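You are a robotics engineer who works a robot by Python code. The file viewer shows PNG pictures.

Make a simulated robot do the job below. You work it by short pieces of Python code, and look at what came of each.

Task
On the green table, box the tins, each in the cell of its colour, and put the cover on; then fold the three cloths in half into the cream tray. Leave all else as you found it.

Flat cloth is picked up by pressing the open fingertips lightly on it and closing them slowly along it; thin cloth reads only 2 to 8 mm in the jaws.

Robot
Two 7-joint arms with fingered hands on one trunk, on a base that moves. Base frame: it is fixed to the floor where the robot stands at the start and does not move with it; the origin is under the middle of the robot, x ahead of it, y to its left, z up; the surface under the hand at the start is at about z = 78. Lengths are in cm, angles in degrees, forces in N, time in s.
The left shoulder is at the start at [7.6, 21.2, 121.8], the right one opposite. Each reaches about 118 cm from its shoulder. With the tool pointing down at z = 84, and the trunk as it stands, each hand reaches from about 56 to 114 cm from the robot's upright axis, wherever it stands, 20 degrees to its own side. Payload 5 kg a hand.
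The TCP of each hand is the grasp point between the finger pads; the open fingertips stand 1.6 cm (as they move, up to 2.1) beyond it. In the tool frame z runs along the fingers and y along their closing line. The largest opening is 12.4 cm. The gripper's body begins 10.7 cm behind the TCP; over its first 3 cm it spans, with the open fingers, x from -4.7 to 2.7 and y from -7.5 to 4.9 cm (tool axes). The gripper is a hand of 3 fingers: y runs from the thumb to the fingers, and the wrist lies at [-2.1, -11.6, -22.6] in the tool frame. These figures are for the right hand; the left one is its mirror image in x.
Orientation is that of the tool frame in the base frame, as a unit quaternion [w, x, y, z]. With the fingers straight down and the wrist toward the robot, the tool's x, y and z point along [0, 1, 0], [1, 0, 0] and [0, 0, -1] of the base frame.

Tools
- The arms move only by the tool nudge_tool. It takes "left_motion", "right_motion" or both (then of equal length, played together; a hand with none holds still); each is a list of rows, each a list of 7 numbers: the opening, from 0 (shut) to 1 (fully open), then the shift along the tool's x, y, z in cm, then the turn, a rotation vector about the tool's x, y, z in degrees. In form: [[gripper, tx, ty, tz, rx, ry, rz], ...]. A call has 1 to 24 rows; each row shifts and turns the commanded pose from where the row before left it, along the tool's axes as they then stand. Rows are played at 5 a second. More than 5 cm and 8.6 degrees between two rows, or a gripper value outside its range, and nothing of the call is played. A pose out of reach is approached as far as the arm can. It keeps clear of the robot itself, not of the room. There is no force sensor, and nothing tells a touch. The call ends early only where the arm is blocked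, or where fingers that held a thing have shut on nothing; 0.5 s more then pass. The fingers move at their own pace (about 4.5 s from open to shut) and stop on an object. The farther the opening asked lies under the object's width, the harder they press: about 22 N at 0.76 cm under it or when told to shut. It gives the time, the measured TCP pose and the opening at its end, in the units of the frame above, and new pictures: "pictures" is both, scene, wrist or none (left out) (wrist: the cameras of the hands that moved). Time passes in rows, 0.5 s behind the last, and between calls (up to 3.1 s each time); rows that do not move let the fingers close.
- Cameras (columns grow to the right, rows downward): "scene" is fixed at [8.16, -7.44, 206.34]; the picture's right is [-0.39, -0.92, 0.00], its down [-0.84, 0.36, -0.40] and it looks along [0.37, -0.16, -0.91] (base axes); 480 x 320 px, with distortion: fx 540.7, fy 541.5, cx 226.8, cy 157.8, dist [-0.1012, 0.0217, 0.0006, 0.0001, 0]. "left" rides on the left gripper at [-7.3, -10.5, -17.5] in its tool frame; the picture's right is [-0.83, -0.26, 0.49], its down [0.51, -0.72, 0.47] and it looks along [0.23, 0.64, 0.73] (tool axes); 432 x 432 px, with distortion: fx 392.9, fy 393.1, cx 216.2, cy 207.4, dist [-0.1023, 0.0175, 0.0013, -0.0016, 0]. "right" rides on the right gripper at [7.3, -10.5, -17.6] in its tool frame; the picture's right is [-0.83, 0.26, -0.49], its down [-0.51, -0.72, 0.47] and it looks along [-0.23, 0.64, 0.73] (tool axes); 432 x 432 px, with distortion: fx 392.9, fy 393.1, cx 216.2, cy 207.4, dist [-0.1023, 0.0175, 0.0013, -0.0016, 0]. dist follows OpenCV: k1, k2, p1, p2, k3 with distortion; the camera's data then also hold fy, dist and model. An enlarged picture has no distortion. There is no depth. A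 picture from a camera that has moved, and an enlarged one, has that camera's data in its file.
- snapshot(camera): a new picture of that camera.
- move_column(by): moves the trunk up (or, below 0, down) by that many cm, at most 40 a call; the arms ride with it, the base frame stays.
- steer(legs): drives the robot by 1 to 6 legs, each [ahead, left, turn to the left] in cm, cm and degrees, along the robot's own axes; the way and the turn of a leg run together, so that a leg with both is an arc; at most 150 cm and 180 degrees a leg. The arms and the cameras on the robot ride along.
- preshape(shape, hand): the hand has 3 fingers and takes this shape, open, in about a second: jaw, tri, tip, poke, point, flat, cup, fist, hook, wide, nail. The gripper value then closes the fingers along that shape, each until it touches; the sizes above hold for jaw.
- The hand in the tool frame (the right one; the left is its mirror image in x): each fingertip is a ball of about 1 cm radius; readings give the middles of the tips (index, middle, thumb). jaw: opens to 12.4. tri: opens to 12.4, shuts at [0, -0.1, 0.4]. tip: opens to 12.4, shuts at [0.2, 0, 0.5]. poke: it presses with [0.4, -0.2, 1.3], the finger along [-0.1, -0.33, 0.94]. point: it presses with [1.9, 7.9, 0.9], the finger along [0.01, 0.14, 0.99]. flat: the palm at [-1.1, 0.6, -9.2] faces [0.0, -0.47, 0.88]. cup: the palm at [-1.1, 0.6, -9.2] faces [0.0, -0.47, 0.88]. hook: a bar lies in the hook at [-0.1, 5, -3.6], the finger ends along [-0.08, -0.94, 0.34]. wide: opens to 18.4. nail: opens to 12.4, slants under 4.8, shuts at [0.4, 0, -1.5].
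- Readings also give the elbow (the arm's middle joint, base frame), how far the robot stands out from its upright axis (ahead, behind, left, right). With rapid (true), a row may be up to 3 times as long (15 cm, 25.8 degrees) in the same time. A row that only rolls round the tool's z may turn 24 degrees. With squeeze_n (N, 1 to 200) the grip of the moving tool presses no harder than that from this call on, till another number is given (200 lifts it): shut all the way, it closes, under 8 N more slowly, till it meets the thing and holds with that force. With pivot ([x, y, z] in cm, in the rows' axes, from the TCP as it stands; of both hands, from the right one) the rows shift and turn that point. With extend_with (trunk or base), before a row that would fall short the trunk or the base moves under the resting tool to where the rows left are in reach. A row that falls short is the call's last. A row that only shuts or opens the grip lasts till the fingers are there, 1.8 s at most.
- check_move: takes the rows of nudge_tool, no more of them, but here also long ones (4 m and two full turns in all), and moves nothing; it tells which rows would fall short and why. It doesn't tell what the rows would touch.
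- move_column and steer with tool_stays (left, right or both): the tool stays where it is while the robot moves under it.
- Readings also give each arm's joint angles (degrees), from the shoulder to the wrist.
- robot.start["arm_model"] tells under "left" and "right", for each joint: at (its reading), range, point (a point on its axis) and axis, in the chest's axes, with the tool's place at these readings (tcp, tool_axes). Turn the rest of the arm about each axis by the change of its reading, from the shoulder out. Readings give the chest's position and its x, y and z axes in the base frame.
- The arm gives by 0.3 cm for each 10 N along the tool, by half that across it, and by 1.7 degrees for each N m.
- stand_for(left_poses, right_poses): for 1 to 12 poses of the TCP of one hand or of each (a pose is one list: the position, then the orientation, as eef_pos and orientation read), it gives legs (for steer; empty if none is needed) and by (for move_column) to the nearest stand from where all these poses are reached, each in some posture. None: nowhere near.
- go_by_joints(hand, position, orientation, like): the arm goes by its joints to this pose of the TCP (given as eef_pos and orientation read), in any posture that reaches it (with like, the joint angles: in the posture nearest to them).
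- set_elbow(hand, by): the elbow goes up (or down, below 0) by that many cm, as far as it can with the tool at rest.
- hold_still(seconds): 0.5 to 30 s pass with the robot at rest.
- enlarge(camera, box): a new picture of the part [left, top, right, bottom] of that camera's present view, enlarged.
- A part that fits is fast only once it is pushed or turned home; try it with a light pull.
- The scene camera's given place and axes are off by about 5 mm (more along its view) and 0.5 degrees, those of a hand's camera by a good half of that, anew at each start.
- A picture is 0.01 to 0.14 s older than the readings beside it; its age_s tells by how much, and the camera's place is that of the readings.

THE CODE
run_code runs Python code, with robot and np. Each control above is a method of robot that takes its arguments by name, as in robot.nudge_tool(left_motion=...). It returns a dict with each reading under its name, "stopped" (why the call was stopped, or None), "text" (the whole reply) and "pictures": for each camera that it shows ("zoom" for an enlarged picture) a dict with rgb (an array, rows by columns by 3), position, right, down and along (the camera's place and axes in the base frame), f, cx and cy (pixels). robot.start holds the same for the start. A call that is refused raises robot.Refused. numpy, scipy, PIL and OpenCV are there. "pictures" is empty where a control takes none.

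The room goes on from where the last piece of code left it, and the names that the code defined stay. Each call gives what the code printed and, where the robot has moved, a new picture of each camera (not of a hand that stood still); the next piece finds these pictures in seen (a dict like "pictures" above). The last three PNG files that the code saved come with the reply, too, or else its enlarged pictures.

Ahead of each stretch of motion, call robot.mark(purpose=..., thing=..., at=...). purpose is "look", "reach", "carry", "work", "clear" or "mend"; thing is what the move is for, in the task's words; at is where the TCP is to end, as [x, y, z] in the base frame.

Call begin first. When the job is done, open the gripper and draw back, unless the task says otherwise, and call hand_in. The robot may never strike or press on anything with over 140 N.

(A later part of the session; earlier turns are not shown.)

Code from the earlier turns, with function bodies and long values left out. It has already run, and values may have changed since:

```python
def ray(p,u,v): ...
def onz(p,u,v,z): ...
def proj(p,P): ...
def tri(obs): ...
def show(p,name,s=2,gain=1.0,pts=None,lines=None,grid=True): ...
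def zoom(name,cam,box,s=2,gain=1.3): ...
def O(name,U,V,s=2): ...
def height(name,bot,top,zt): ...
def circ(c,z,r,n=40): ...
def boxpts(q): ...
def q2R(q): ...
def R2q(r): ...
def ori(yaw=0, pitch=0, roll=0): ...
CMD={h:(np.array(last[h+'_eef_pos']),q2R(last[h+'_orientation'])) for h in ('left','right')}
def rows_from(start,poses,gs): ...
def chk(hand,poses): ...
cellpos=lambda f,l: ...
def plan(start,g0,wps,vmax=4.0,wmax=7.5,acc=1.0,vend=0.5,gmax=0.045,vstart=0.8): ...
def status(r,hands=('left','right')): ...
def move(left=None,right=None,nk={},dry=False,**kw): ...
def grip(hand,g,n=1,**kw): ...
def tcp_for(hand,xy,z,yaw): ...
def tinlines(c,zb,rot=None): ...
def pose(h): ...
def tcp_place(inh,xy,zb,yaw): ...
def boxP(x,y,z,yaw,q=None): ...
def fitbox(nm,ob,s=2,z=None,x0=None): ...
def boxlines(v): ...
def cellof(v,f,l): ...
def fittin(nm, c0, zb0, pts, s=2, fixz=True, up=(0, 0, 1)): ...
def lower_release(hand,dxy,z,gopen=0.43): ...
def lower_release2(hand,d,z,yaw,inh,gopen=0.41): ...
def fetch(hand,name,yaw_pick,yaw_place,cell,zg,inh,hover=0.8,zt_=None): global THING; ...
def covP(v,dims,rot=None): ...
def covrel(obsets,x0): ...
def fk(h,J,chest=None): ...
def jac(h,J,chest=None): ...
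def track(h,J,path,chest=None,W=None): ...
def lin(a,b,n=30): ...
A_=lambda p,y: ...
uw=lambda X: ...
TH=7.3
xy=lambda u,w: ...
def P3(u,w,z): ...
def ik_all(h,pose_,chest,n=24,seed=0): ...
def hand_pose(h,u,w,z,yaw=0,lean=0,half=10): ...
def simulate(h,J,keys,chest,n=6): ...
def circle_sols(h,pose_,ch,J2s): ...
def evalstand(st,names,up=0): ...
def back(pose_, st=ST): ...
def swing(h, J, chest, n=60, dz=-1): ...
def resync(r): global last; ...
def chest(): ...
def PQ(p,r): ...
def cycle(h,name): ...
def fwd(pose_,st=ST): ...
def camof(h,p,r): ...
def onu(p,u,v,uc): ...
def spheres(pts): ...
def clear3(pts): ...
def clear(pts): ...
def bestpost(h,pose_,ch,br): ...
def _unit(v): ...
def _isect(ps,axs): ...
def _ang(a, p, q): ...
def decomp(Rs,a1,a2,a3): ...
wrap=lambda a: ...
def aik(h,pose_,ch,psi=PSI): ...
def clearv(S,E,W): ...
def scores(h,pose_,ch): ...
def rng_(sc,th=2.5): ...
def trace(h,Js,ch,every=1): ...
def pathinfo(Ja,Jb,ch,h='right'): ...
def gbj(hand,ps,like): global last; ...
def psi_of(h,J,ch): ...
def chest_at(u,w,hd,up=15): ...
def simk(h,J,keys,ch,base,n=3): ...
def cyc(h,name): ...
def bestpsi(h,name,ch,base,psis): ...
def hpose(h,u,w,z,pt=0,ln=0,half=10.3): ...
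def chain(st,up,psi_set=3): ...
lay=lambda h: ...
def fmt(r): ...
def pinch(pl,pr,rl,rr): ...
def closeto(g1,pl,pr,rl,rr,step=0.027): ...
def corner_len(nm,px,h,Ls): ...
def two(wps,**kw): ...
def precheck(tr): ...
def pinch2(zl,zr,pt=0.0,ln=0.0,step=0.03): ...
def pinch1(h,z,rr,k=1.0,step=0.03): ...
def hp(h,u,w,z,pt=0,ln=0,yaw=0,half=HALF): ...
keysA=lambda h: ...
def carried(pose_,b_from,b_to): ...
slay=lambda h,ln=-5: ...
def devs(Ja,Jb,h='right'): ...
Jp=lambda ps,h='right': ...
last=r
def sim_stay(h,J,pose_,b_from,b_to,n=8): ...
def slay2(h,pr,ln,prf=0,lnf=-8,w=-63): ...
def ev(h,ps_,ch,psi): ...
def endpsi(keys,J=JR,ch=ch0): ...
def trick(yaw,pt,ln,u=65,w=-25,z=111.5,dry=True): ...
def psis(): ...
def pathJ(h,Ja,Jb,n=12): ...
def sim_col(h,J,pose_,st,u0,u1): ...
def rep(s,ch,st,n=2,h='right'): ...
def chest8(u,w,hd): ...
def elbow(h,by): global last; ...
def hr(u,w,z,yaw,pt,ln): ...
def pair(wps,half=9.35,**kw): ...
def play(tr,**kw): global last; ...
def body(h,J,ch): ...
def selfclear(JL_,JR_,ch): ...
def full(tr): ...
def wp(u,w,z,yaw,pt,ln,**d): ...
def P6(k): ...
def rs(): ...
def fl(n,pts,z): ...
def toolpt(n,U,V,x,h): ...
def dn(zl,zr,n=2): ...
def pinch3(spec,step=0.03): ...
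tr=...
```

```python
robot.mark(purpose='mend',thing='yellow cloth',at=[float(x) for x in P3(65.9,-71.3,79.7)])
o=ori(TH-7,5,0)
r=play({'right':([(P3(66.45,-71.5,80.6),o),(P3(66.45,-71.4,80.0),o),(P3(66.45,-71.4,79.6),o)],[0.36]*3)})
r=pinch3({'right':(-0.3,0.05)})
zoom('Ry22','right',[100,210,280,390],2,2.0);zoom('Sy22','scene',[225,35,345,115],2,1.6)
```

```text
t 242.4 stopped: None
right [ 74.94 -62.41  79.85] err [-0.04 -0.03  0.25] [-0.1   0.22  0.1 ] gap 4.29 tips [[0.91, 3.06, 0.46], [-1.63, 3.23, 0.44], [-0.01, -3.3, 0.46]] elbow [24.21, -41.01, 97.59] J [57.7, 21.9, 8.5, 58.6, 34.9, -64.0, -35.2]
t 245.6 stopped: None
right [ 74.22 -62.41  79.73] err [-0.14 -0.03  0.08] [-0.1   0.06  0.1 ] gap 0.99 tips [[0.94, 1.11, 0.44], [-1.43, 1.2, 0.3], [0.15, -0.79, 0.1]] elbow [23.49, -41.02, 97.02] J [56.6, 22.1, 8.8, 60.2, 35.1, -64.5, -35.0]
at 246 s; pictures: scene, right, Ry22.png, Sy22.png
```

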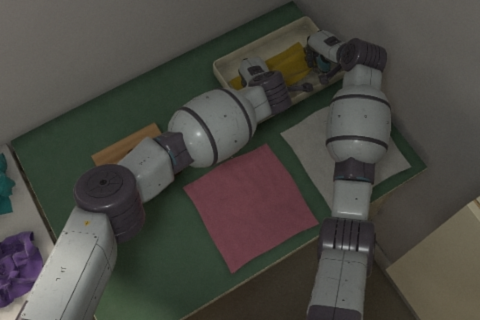

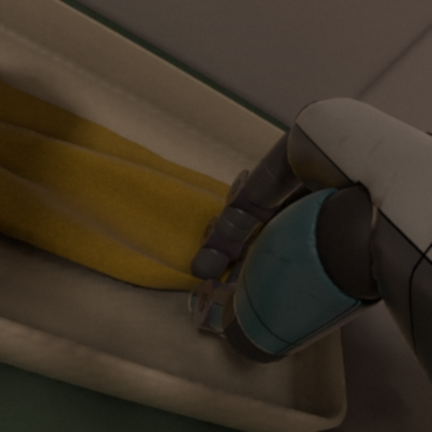

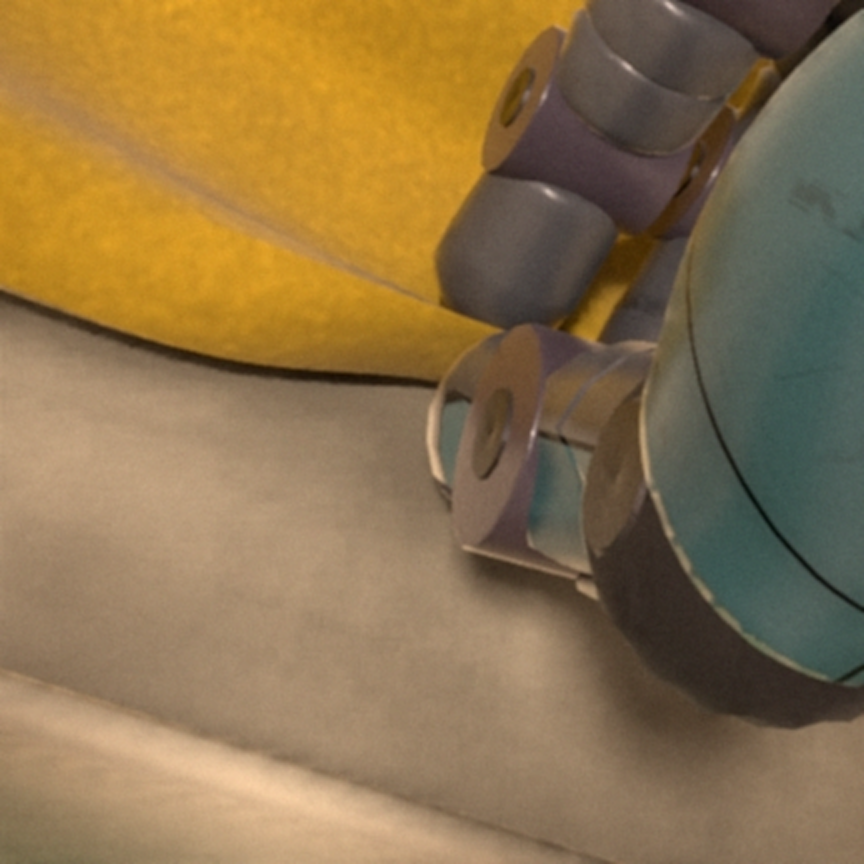

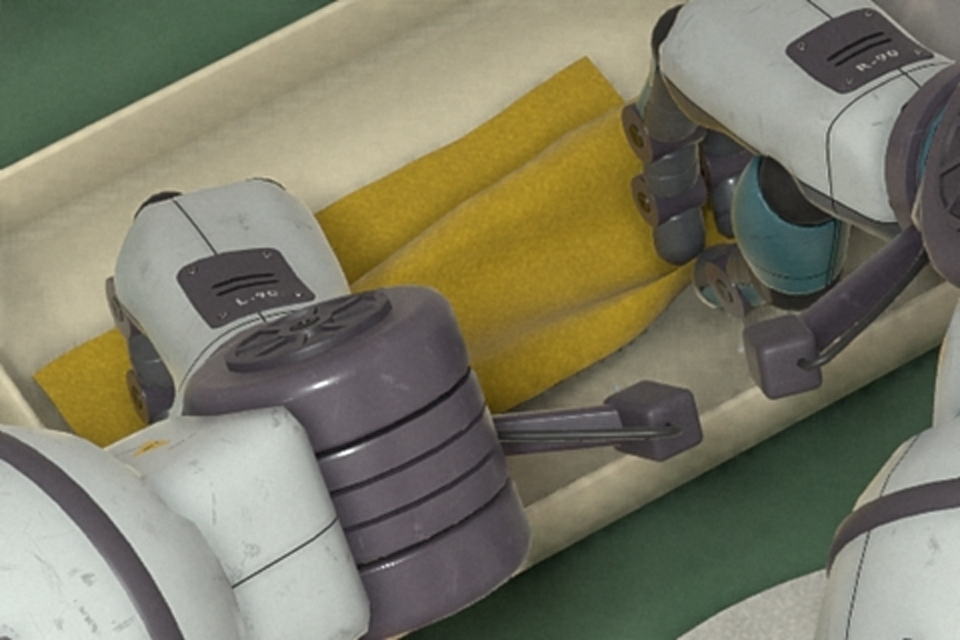

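```python
print([np.r_[uw(CMD[h][0]),CMD[h][0][2]].round(1) for h in CMD])
tr=move(left=[wp(67.8,-53.3,83.5,-11,4,-3,rad=2,v=0.8),wp(75.6,-53.3,94.6,-11,4,-6)],right=[wp(66.6,-71.4,82.7,-8,4,-1,rad=2,v=0.8),wp(74.8,-71.6,93.8,-8,2,-2)],vmax=1.5,wmax=3.0,acc=0.25,vstart=0.4,dry=True);full(tr)
robot.mark(purpose='mend',thing='yellow cloth',at=[float(x) for x in tr['right'][0][-1][0]])
r=play(tr);rs()
zoom('Sy23','scene',[200,0,380,120],2)
zoom('Ly23','left',[132,100,432,400],2,1.9);zoom('Ry23','right',[0,150,282,432],2,1.9)
```

```text
[array([ 67.4, -53.4,  80.6]), array([ 65.8, -71.3,  79.6])]
rows 16
left err 0.01 clear [29.3 37.4 19.1] lim [ 74.   8.  57.  42. 129.  46.  88.] end psi 75 elbow [49. -5.] 119.0
right err 0.02 clear [ 5.8  3.4 11.7] lim [ 96.  44. 138.  49. 129.  44. 138.] end psi 10 elbow [ 27. -46.] 107.0
self (Lcam-Rarm,Rcam-Larm,cams,arms) min [4.4 6.3 0.3 7.1] end [4.4 6.9 1.7 8. ]
every row is in reach

t 249.9 stopped: None
left [ 81.72 -43.22  94.65] err [-0.04  0.04  0.05] [0.37 0.32 0.25] gap 0.78 tips [[-0.85, 1.27, 0.33], [1.6, 1.22, 0.26], [-0.1, -0.74, 0.23]] elbow [49.6, 1.61, 119.49] J [96.0, -12.1, -82.4, 43.8, 35.4, -67.3, 75.4]
right [ 83.2  -61.55  93.82] err [-0.09 -0.03  0.02] [0.07 0.21 0.08] gap 0.93 tips [[0.73, 1.29, 0.38], [-1.62, 1.13, 0.27], [0.15, -0.79, 0.1]] elbow [32.89, -41.81, 107.1] J [74.3, 21.0, 1.7, 50.7, 27.4, -70.8, -28.4]
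{'left': np.float64(75.0), 'right': np.float64(11.0)} clear [ 6.2  8.7 20. ] self [4.5 6.9 1.6 8. ]
at 250 s; pictures: scene, right, left, Sy23.png, Ly23.png, Ry23.png
```

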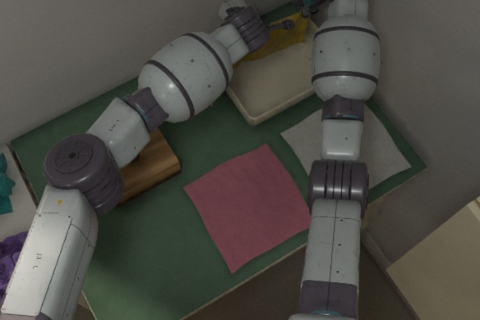

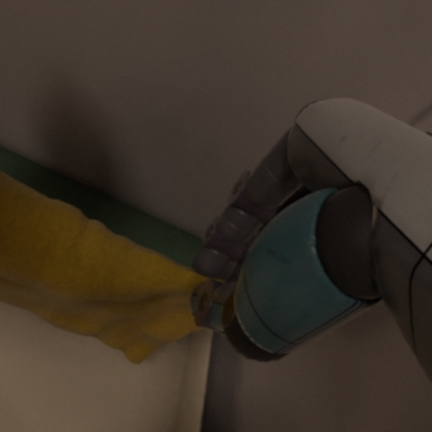

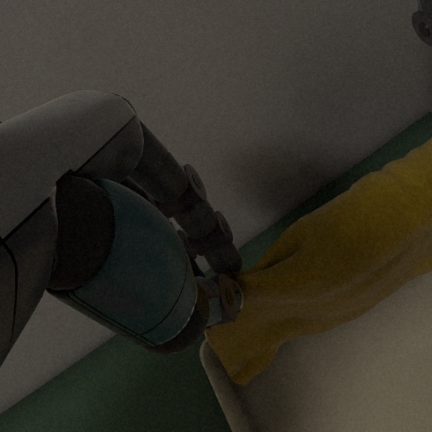

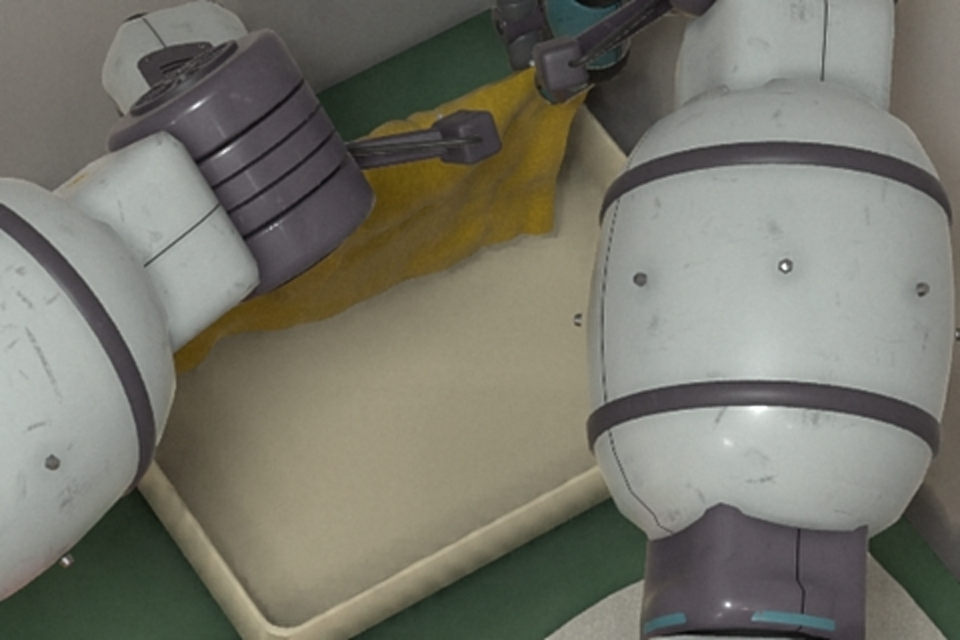

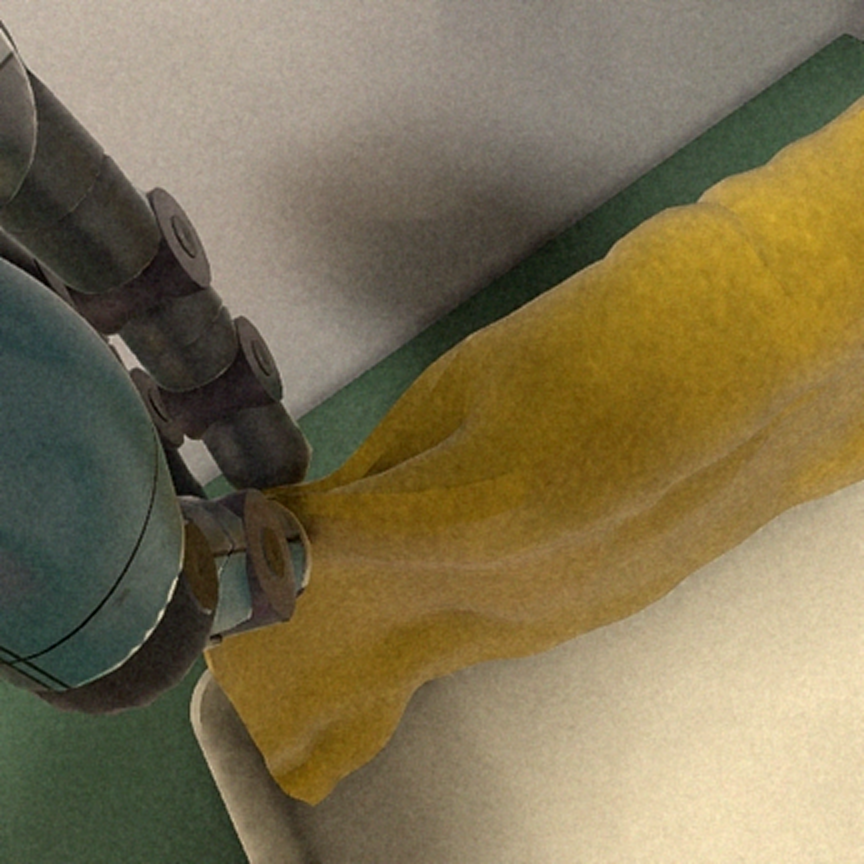

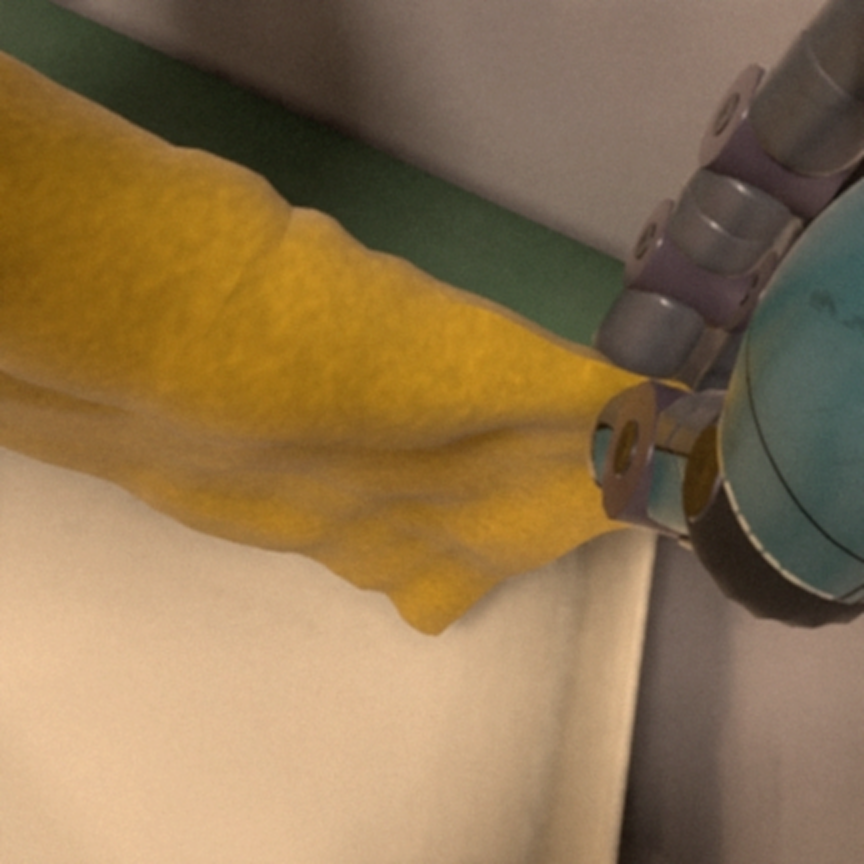

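```python
tr=move(left=[wp(77.6,-53.3,93.4,-11,4,-6,rad=1),wp(77.0,-53.3,92.2,-11,4,-6,rad=1),wp(66.6,-53.3,82.8,-14,6,-6)],right=[wp(76.8,-71.7,92.6,-8,2,-2,rad=1),wp(76.2,-71.7,91.4,-8,2,-2,rad=1),wp(65.8,-71.7,82.0,-13,4,-1)],vmax=1.2,wmax=3.0,acc=0.25,vstart=0.5,dry=True);full(tr)
robot.mark(purpose='work',thing='yellow cloth',at=[float(x) for x in tr['right'][0][-1][0]])
r=play(tr);rs()
zoom('Sy24','scene',[200,10,380,130],2)
zoom('Ly24','left',[0,0,432,432],2,1.9);zoom('Ry24','right',[0,0,432,432],2,1.9)
```

```text
rows 17
left err 0.02 clear [31.1 37.8 20.2] lim [ 74.   9.  58.  36. 128.  49.  85.] end psi 75 elbow [48. -3.] 112.0
right err 0.02 clear [ 6.2  3.3 11.5] lim [ 93.  43. 139.  42. 135.  45. 142.] end psi 14 elbow [ 18. -44.] 97.0
self (Lcam-Rarm,Rcam-Larm,cams,arms) min [4.2 6.8 1.7 7.8] end [4.2 6.8 2.2 7.8]
every row is in reach

t 254.3 stopped: None
left [ 72.77 -44.4   82.97] err [-0.06  0.01  0.17] [0.03 0.45 0.16] gap 0.78 tips [[-0.85, 1.27, 0.33], [1.6, 1.22, 0.26], [-0.1, -0.74, 0.23]] elbow [47.99, 3.48, 112.31] J [87.3, -10.1, -89.2, 54.1, 26.0, -66.4, 86.6]
right [ 74.23 -62.85  82.14] err [-0.15 -0.09  0.14] [-0.16  0.47  0.21] gap 0.93 tips [[0.73, 1.29, 0.38], [-1.62, 1.13, 0.27], [0.15, -0.79, 0.1]] elbow [23.3, -41.18, 97.01] J [56.4, 22.6, 7.1, 64.2, 29.6, -65.8, -25.4]
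{'left': np.float64(75.2), 'right': np.float64(14.5)} clear [ 7.   3.  11.7] self [4.4 6.9 2.2 8.1]
at 254 s; pictures: scene, right, left, Sy24.png, Ly24.png, Ry24.png
```

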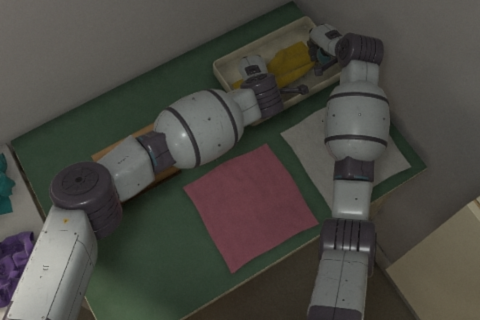

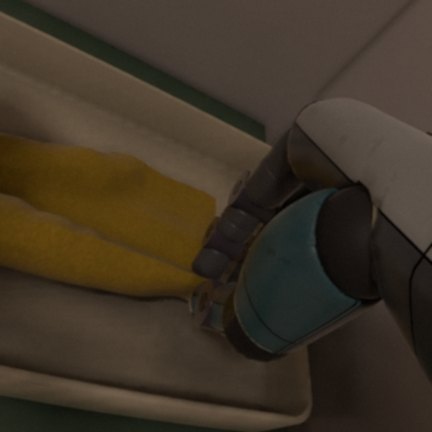

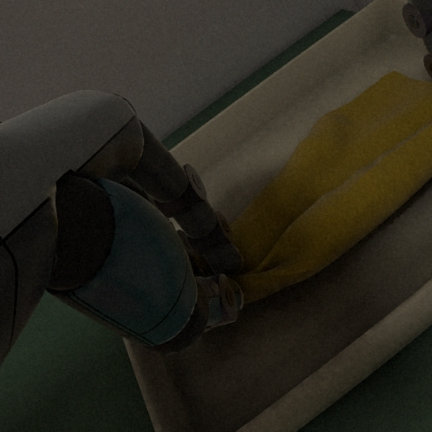

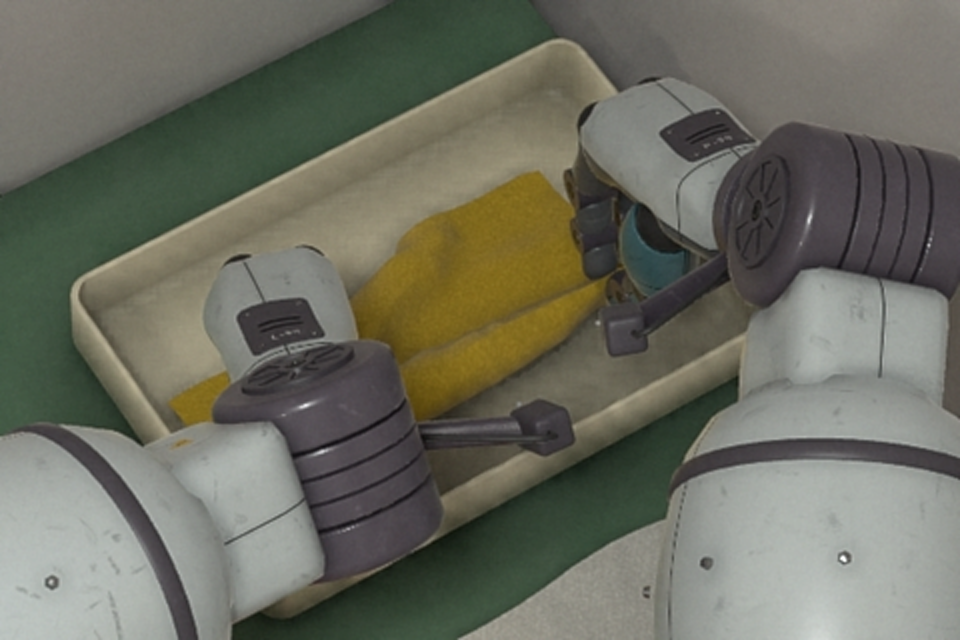

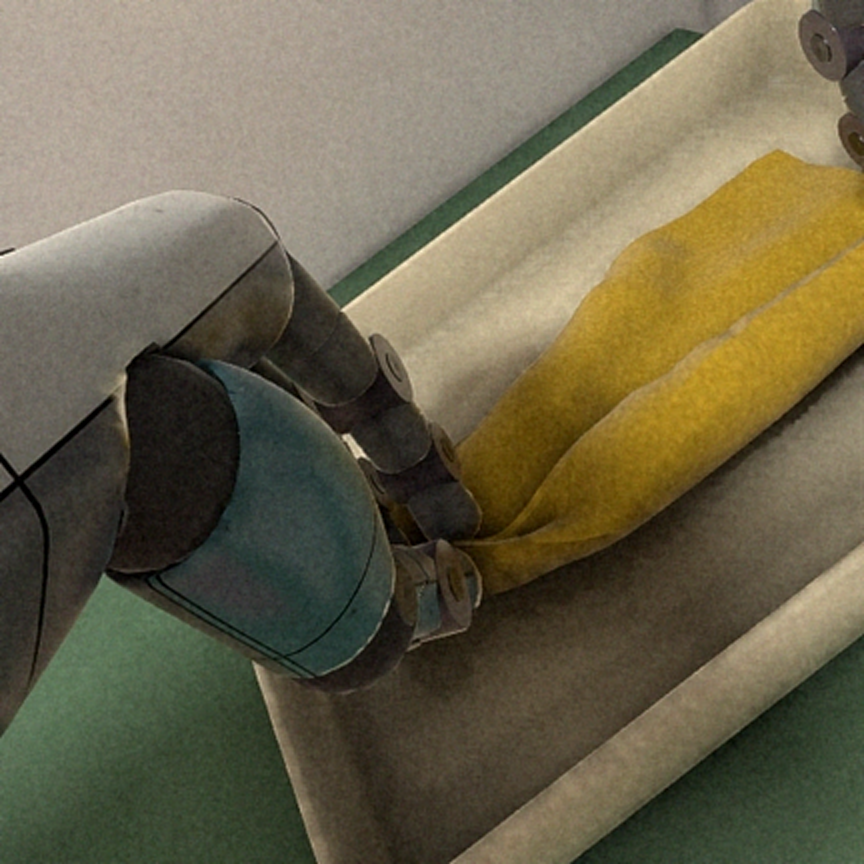

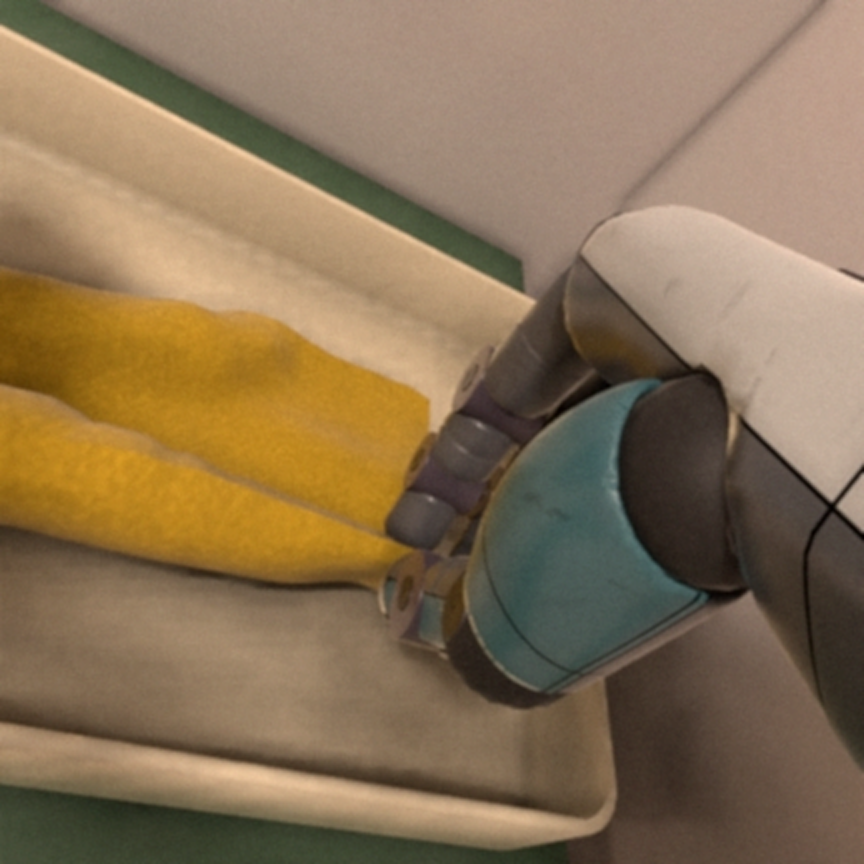

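```python
print('S edge',fl('Sy24',[(170,403),(228,370),(352,295),(398,243),(425,218),(470,200),(540,171)],79.2))
print('L edge',fl('Ly24',[(458,447),(540,360),(600,278),(680,215),(780,150)],79.4))
print('R edge',fl('Ry24',[(0,268),(150,298),(260,315),(340,358),(428,398)],78.9))
zoom('Sy24b','scene',[258,34,318,74],2,1.6);zoom('Ly24b','left',[215,60,415,260],2,2.1);zoom('Sy24c','scene',[222,66,262,93],2,1.6)
```

```text
S edge [(74.0, -48.9), (74.2, -52.5), (74.9, -60.6), (76.5, -64.5), (77.1, -66.6), (76.9, -69.4), (76.6, -73.7)]
L edge [(73.0, -56.3), (74.1, -61.0), (75.9, -65.4), (76.0, -69.7), (75.5, -74.5)]
R edge [(72.7, -57.9), (73.9, -62.1), (75.3, -65.7), (74.8, -69.1), (74.7, -73.0)]
at 254 s; pictures: Sy24b.png, Ly24b.png, Sy24c.png
```

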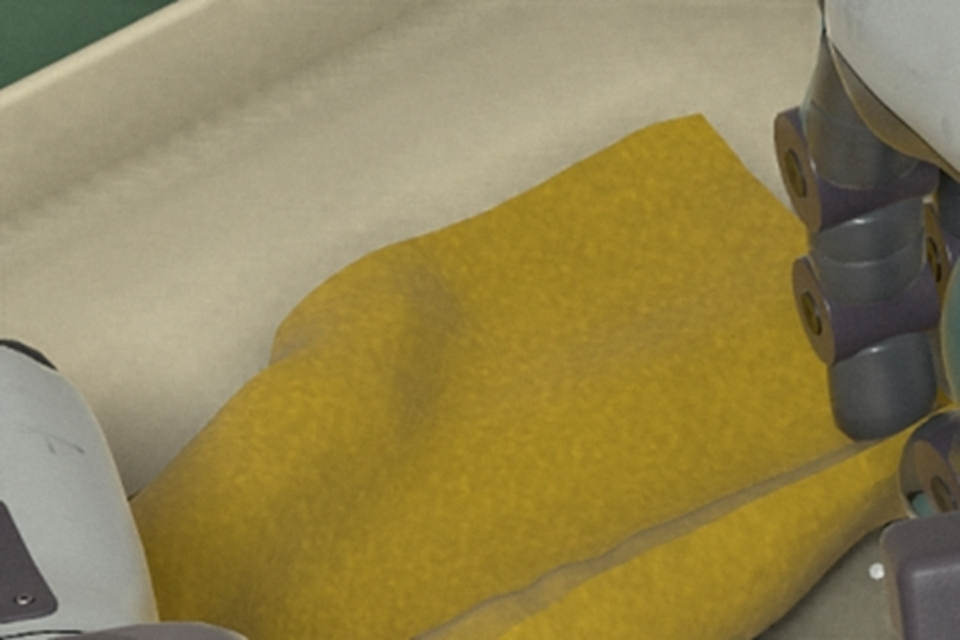

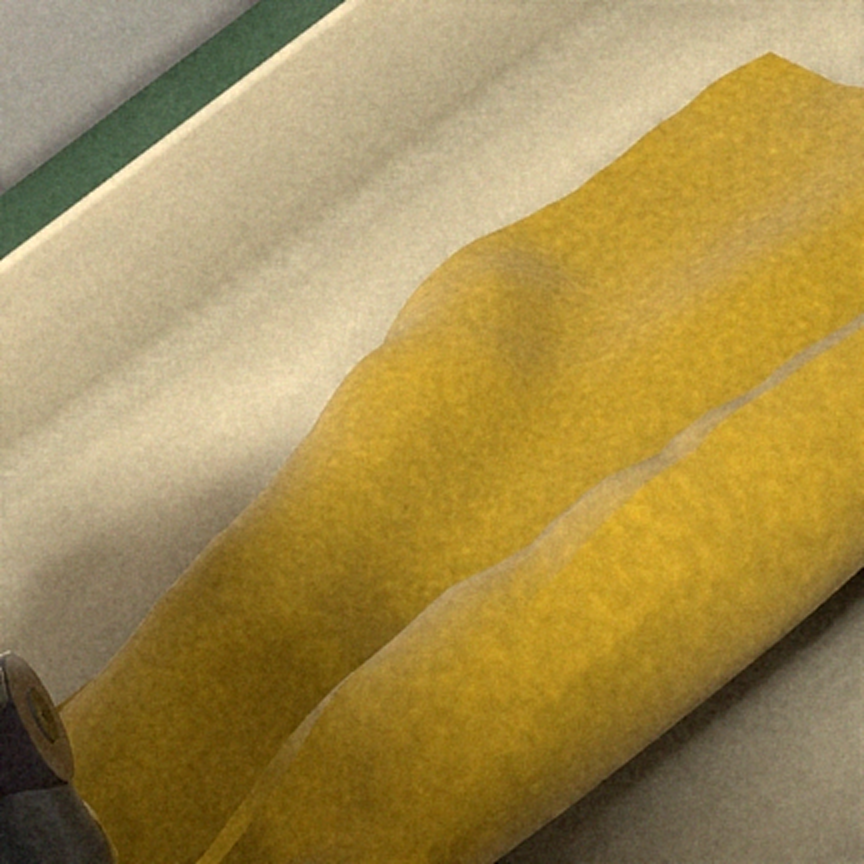

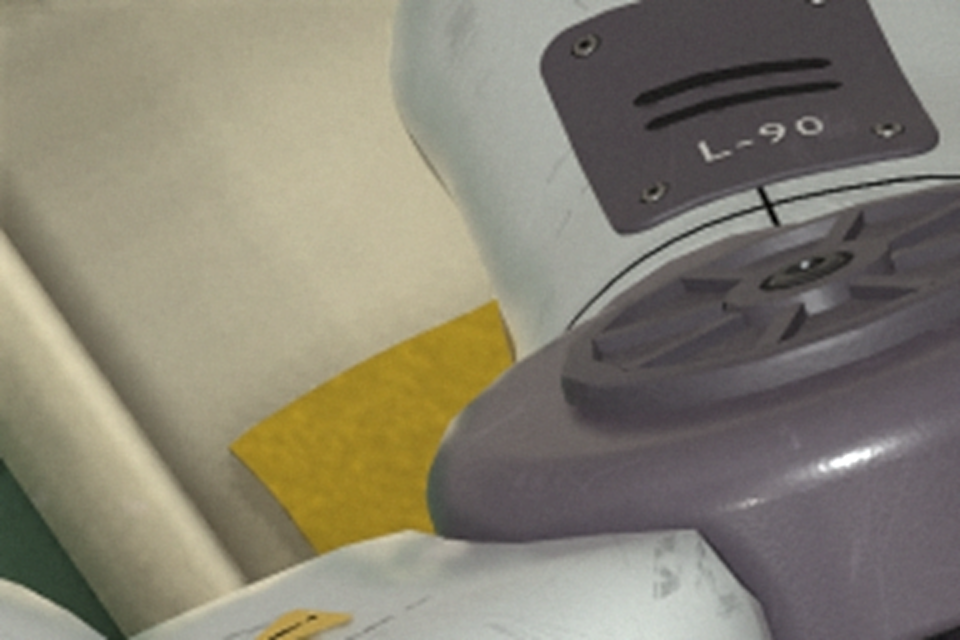

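```python
oL=(-11,4,-6);oR=(-8,2,-2)
tr=move(left=[wp(72.4,-53.9,97.6,*oL)],right=[wp(71.6,-72.9,96.8,*oR)],vmax=2.4,wmax=3.0,acc=0.5,vstart=0.6,vend=1.5,dry=True)
sh=[(1.8,0.6),(-2.2,-0.9),(1.0,0.9),(2.0,-0.9),(-2.2,0.9),(0.8,-0.9),(2.0,0.9),(-2.0,-0.9),(0.8,0.5),(1.0,0),(1.0,0),(1.0,0)]
for h in tr:
    p,r_=tr[h][0][-1];tr[h]=(tr[h][0]+[(p+P3(a,0,b),r_) for a,b in sh],tr[h][1]+[0.0]*len(sh))
full(tr)
robot.mark(purpose='mend',thing='yellow cloth',at=[float(x) for x in tr['right'][0][-1][0]])
r=play(tr);rs()
zoom('Sy25','scene',[200,0,380,120],2)
zoom('Ly25','left',[132,100,432,400],2,1.9);zoom('Ry25','right',[0,150,282,432],2,1.9)
```

```text
rows 9
left err 0.01 clear [30.5 38.1 20.9] lim [ 72.  11.  58.  44. 128.  40.  86.] end psi 75 elbow [50. -4.] 120.0
right err 0.01 clear [ 5.   3.2 11.8] lim [ 94.  46. 140.  50. 134.  37. 144.] end psi 12 elbow [ 26. -47.] 107.0
self (Lcam-Rarm,Rcam-Larm,cams,arms) min [4.3 6.8 2.2 7.9] end [4.5 7.6 2.3 8.6]
every row is in reach

t 259.1 stopped: None
left [ 79.61 -44.09  97.71] err [-0.04  0.05  0.11] [0.04 0.   0.26] gap 0.78 tips [[-0.85, 1.27, 0.33], [1.6, 1.22, 0.26], [-0.1, -0.74, 0.23]] elbow [50.4, 2.31, 121.39] J [98.6, -11.0, -84.5, 49.1, 37.9, -70.5, 78.5]
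right [ 81.27 -63.12  96.87] err [-0.   -0.04  0.07] [-0.02 -0.04  0.17] gap 0.93 tips [[0.73, 1.29, 0.38], [-1.62, 1.13, 0.27], [0.15, -0.79, 0.1]] elbow [31.8, -43.2, 107.21] J [73.8, 23.0, 2.2, 54.7, 28.8, -74.6, -28.1]
{'left': np.float64(78.2), 'right': np.float64(11.8)} clear [ 4.9  7.  20.1] self [4.5 7.8 2.4 8.6]
at 260 s; pictures: scene, right, left, Sy25.png, Ly25.png, Ry25.png
```

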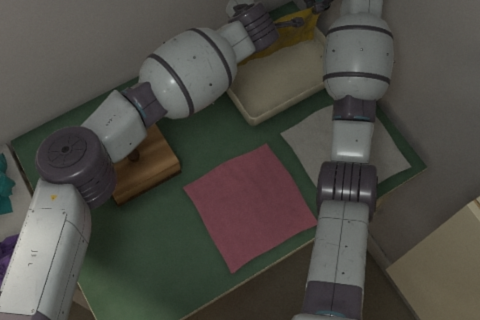

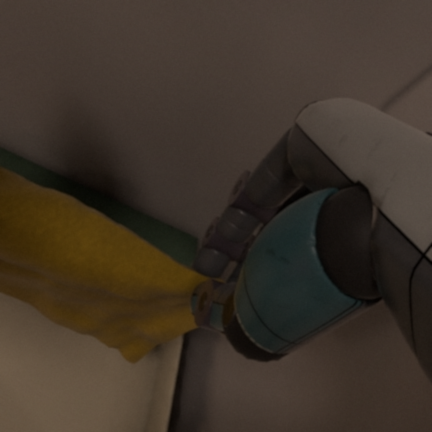

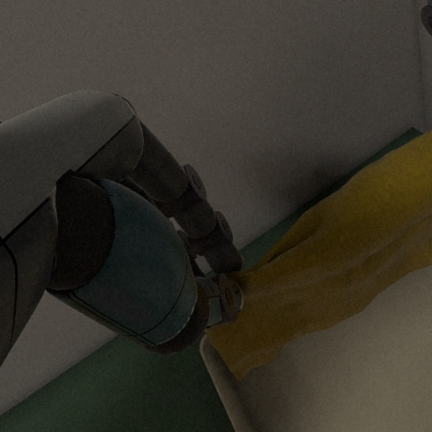

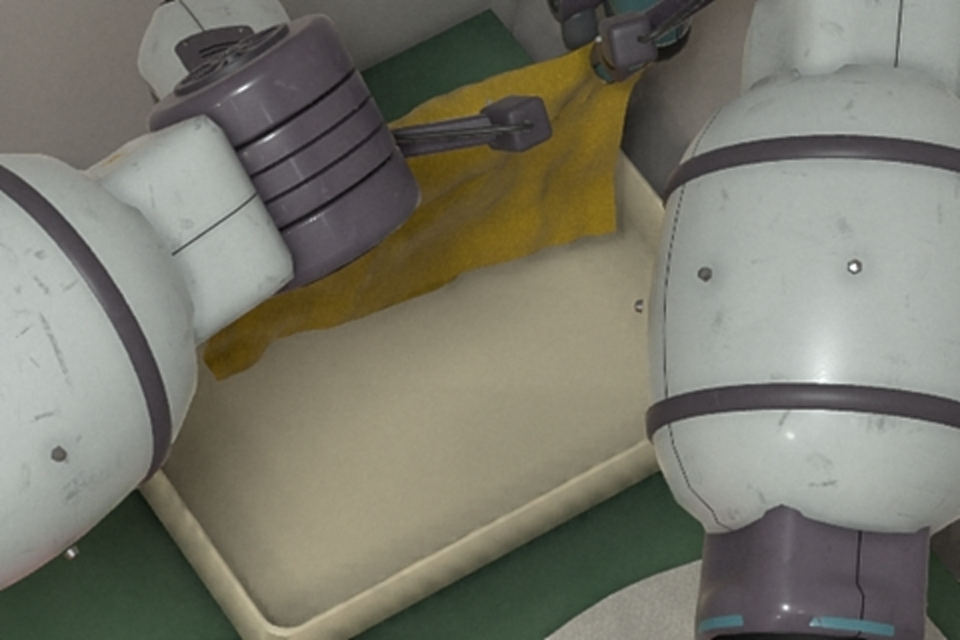

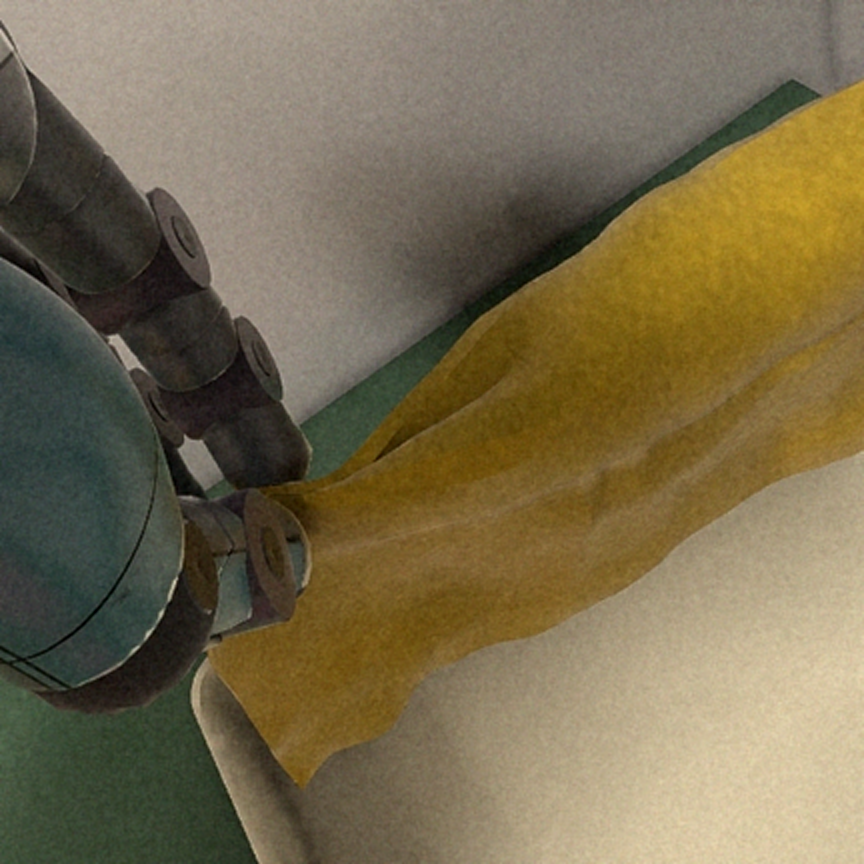

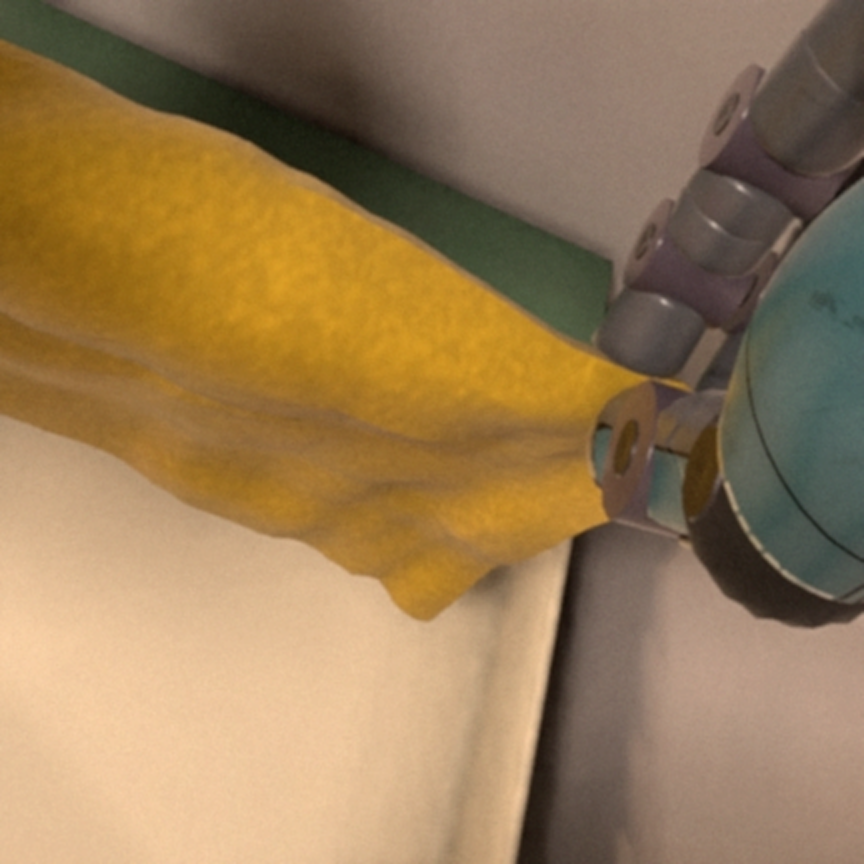

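```python
tr=move(left=[wp(77.2,-54.0,95.2,-11,4,-6,rad=1.5),wp(77.0,-54.0,92.6,-11,4,-6,rad=1),wp(66.6,-54.0,82.6,-14,6,-6)],right=[wp(76.4,-72.8,94.4,-8,2,-3,rad=1.5),wp(76.2,-72.8,91.8,-8,2,-3,rad=1),wp(65.8,-72.8,81.8,-15,2,-1)],vmax=1.3,wmax=3.0,acc=0.25,vstart=0.5,dry=True);full(tr)
robot.mark(purpose='work',thing='yellow cloth',at=[float(x) for x in tr['right'][0][-1][0]])
r=play(tr);rs()
zoom('Sy26','scene',[200,10,380,130],2)
zoom('Ly26','left',[132,60,432,360],2,2.0);zoom('Ry26','right',[0,80,282,362],2,1.9)
```

```text
rows 19
left err 0.02 clear [30.4 37.7 20. ] lim [ 72.   8.  55.  35. 126.  46.  84.] end psi 78 elbow [48. -4.] 113.0
right err 0.02 clear [ 5.1  3.1 12.2] lim [ 92.  44. 141.  42. 136.  41. 142.] end psi 15 elbow [ 19. -44.] 98.0
self (Lcam-Rarm,Rcam-Larm,cams,arms) min [3.6 6.8 1.9 7.3] end [3.6 6.8 2.8 7.3]
every row is in reach

t 265.3 stopped: None
left [ 72.78 -45.05  82.71] err [-0.14  0.05  0.11] [ 0.01 -0.04  0.03] gap 0.78 tips [[-0.85, 1.27, 0.33], [1.6, 1.22, 0.26], [-0.1, -0.74, 0.23]] elbow [48.0, 2.61, 113.39] J [89.1, -11.2, -92.8, 52.6, 28.5, -64.9, 88.5]
right [ 74.42 -63.96  81.92] err [-0.1  -0.11  0.12] [-0.17 -0.    0.33] gap 0.93 tips [[0.73, 1.29, 0.38], [-1.62, 1.13, 0.27], [0.15, -0.79, 0.1]] elbow [24.11, -41.9, 97.9] J [58.2, 23.2, 6.1, 61.6, 28.5, -65.9, -23.8]
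{'left': np.float64(79.3), 'right': np.float64(15.0)} clear [ 6.1  2.8 12.3] self [3.7 7.  2.9 7.5]
at 265 s; pictures: scene, right, left, Sy26.png, Ly26.png, Ry26.png
```

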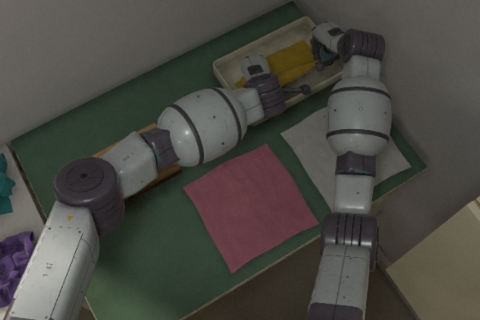

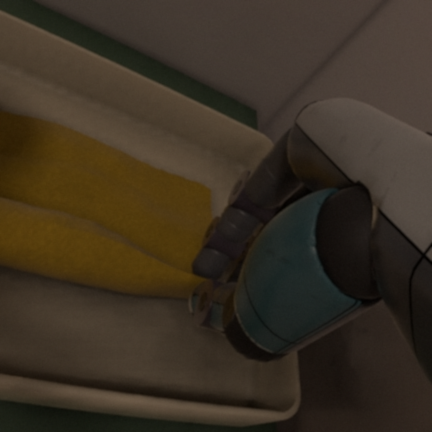

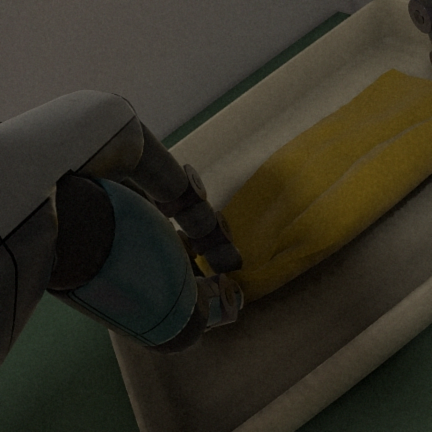

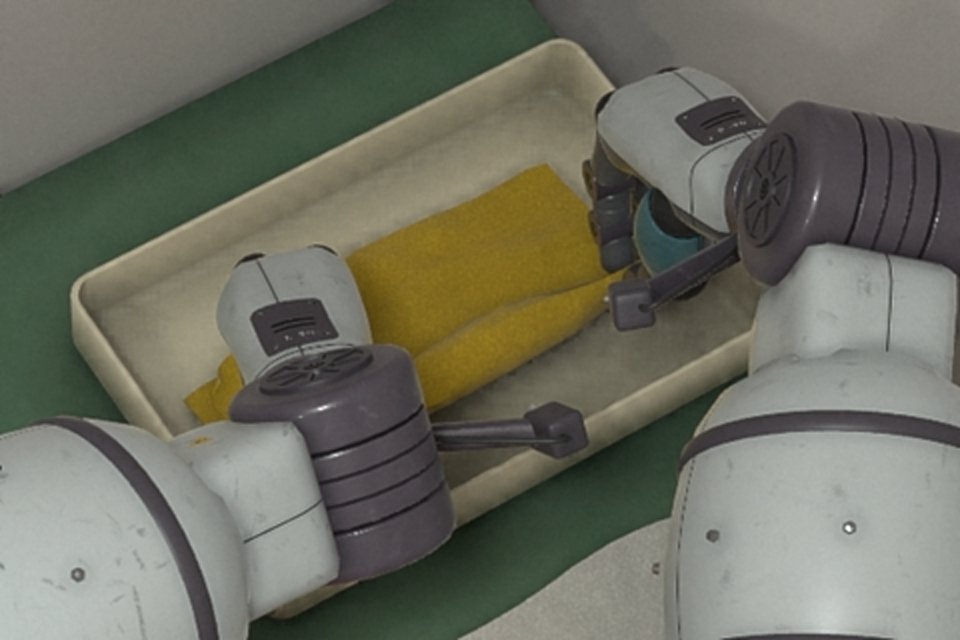

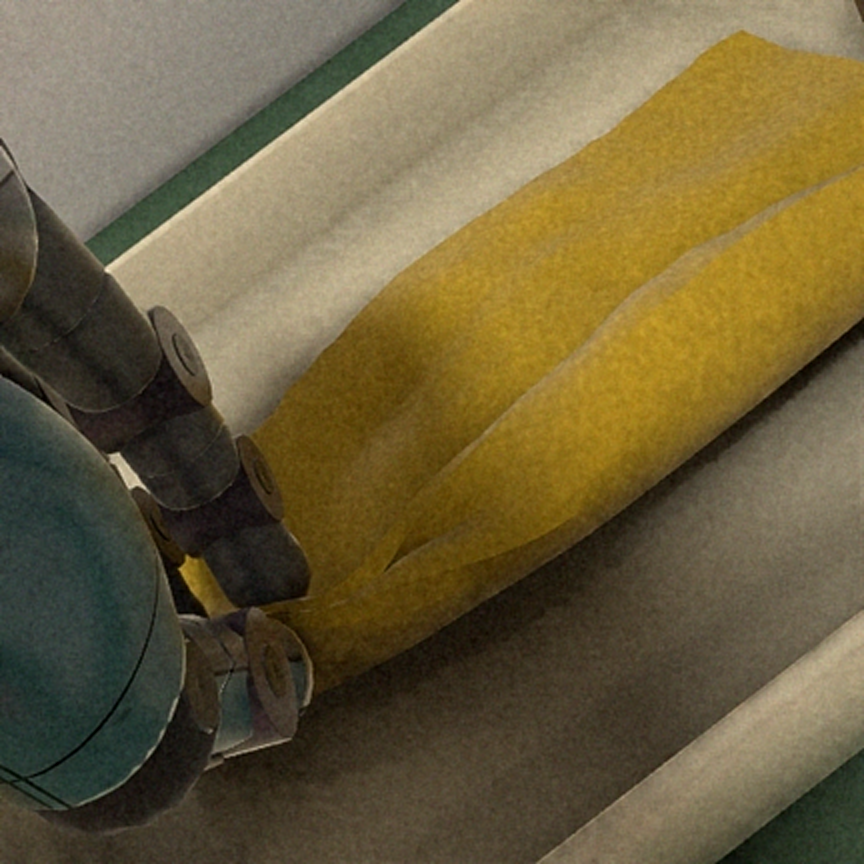

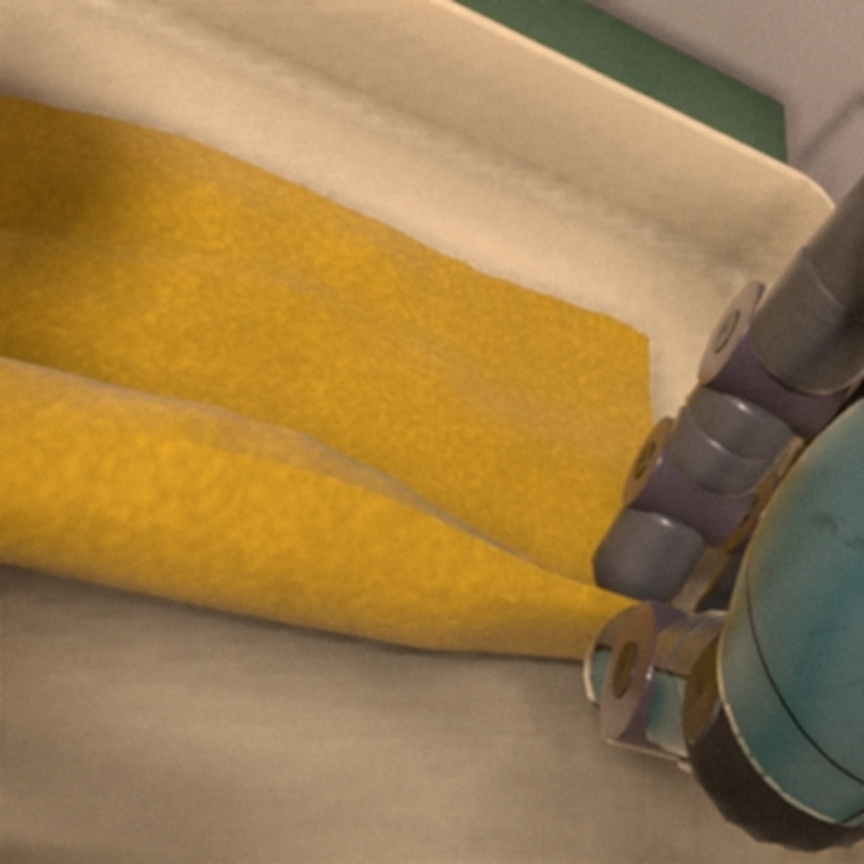

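```python
robot.mark(purpose='clear',thing='yellow cloth',at=[float(x) for x in P3(66.2,-72.8,83.2)])
tr=move(left=[wp(66.7,-54.0,82.7,-14,6,-6,g=0.2,rad=0.3),wp(67.0,-54.0,84.0,-14,6,-6,g=0.33)],right=[wp(65.9,-72.8,81.9,-15,2,-1,g=0.2,rad=0.3),wp(66.2,-72.8,83.2,-15,2,-1,g=0.33)],vmax=1.0,gmax=0.045,vstart=1.0,vend=1.0,dry=True)
r=play(tr);rs()
zoom('Sy27','scene',[200,10,380,130],2)
zoom('Ly27','left',[132,100,432,400],2,2.0);zoom('Ry27','right',[0,100,282,382],2,1.9)
```

```text
rows 8
t 268.5 stopped: None
left [ 73.21 -45.08  84.1 ] err [-0.11 -0.03  0.1 ] [0.02 0.28 0.08] gap 3.86 tips [[-0.85, 2.99, 0.59], [1.59, 3.05, 0.51], [0.07, -3.11, 0.39]] elbow [48.31, 2.69, 114.01] J [89.8, -11.0, -91.8, 53.0, 29.1, -65.8, 87.5]
right [ 74.83 -63.91  83.27] err [-0.08 -0.11  0.07] [-0.16  0.16  0.33] gap 3.8 tips [[0.95, 2.98, 0.48], [-1.54, 2.99, 0.4], [-0.01, -3.11, 0.43]] elbow [24.49, -42.09, 98.41] J [59.1, 23.3, 5.8, 61.9, 28.3, -67.0, -23.2]
{'left': np.float64(78.9), 'right': np.float64(14.9)} clear [ 6.1  2.9 12.6] self [3.7 6.9 2.8 7.5]
at 269 s; pictures: scene, right, left, Sy27.png, Ly27.png, Ry27.png
```

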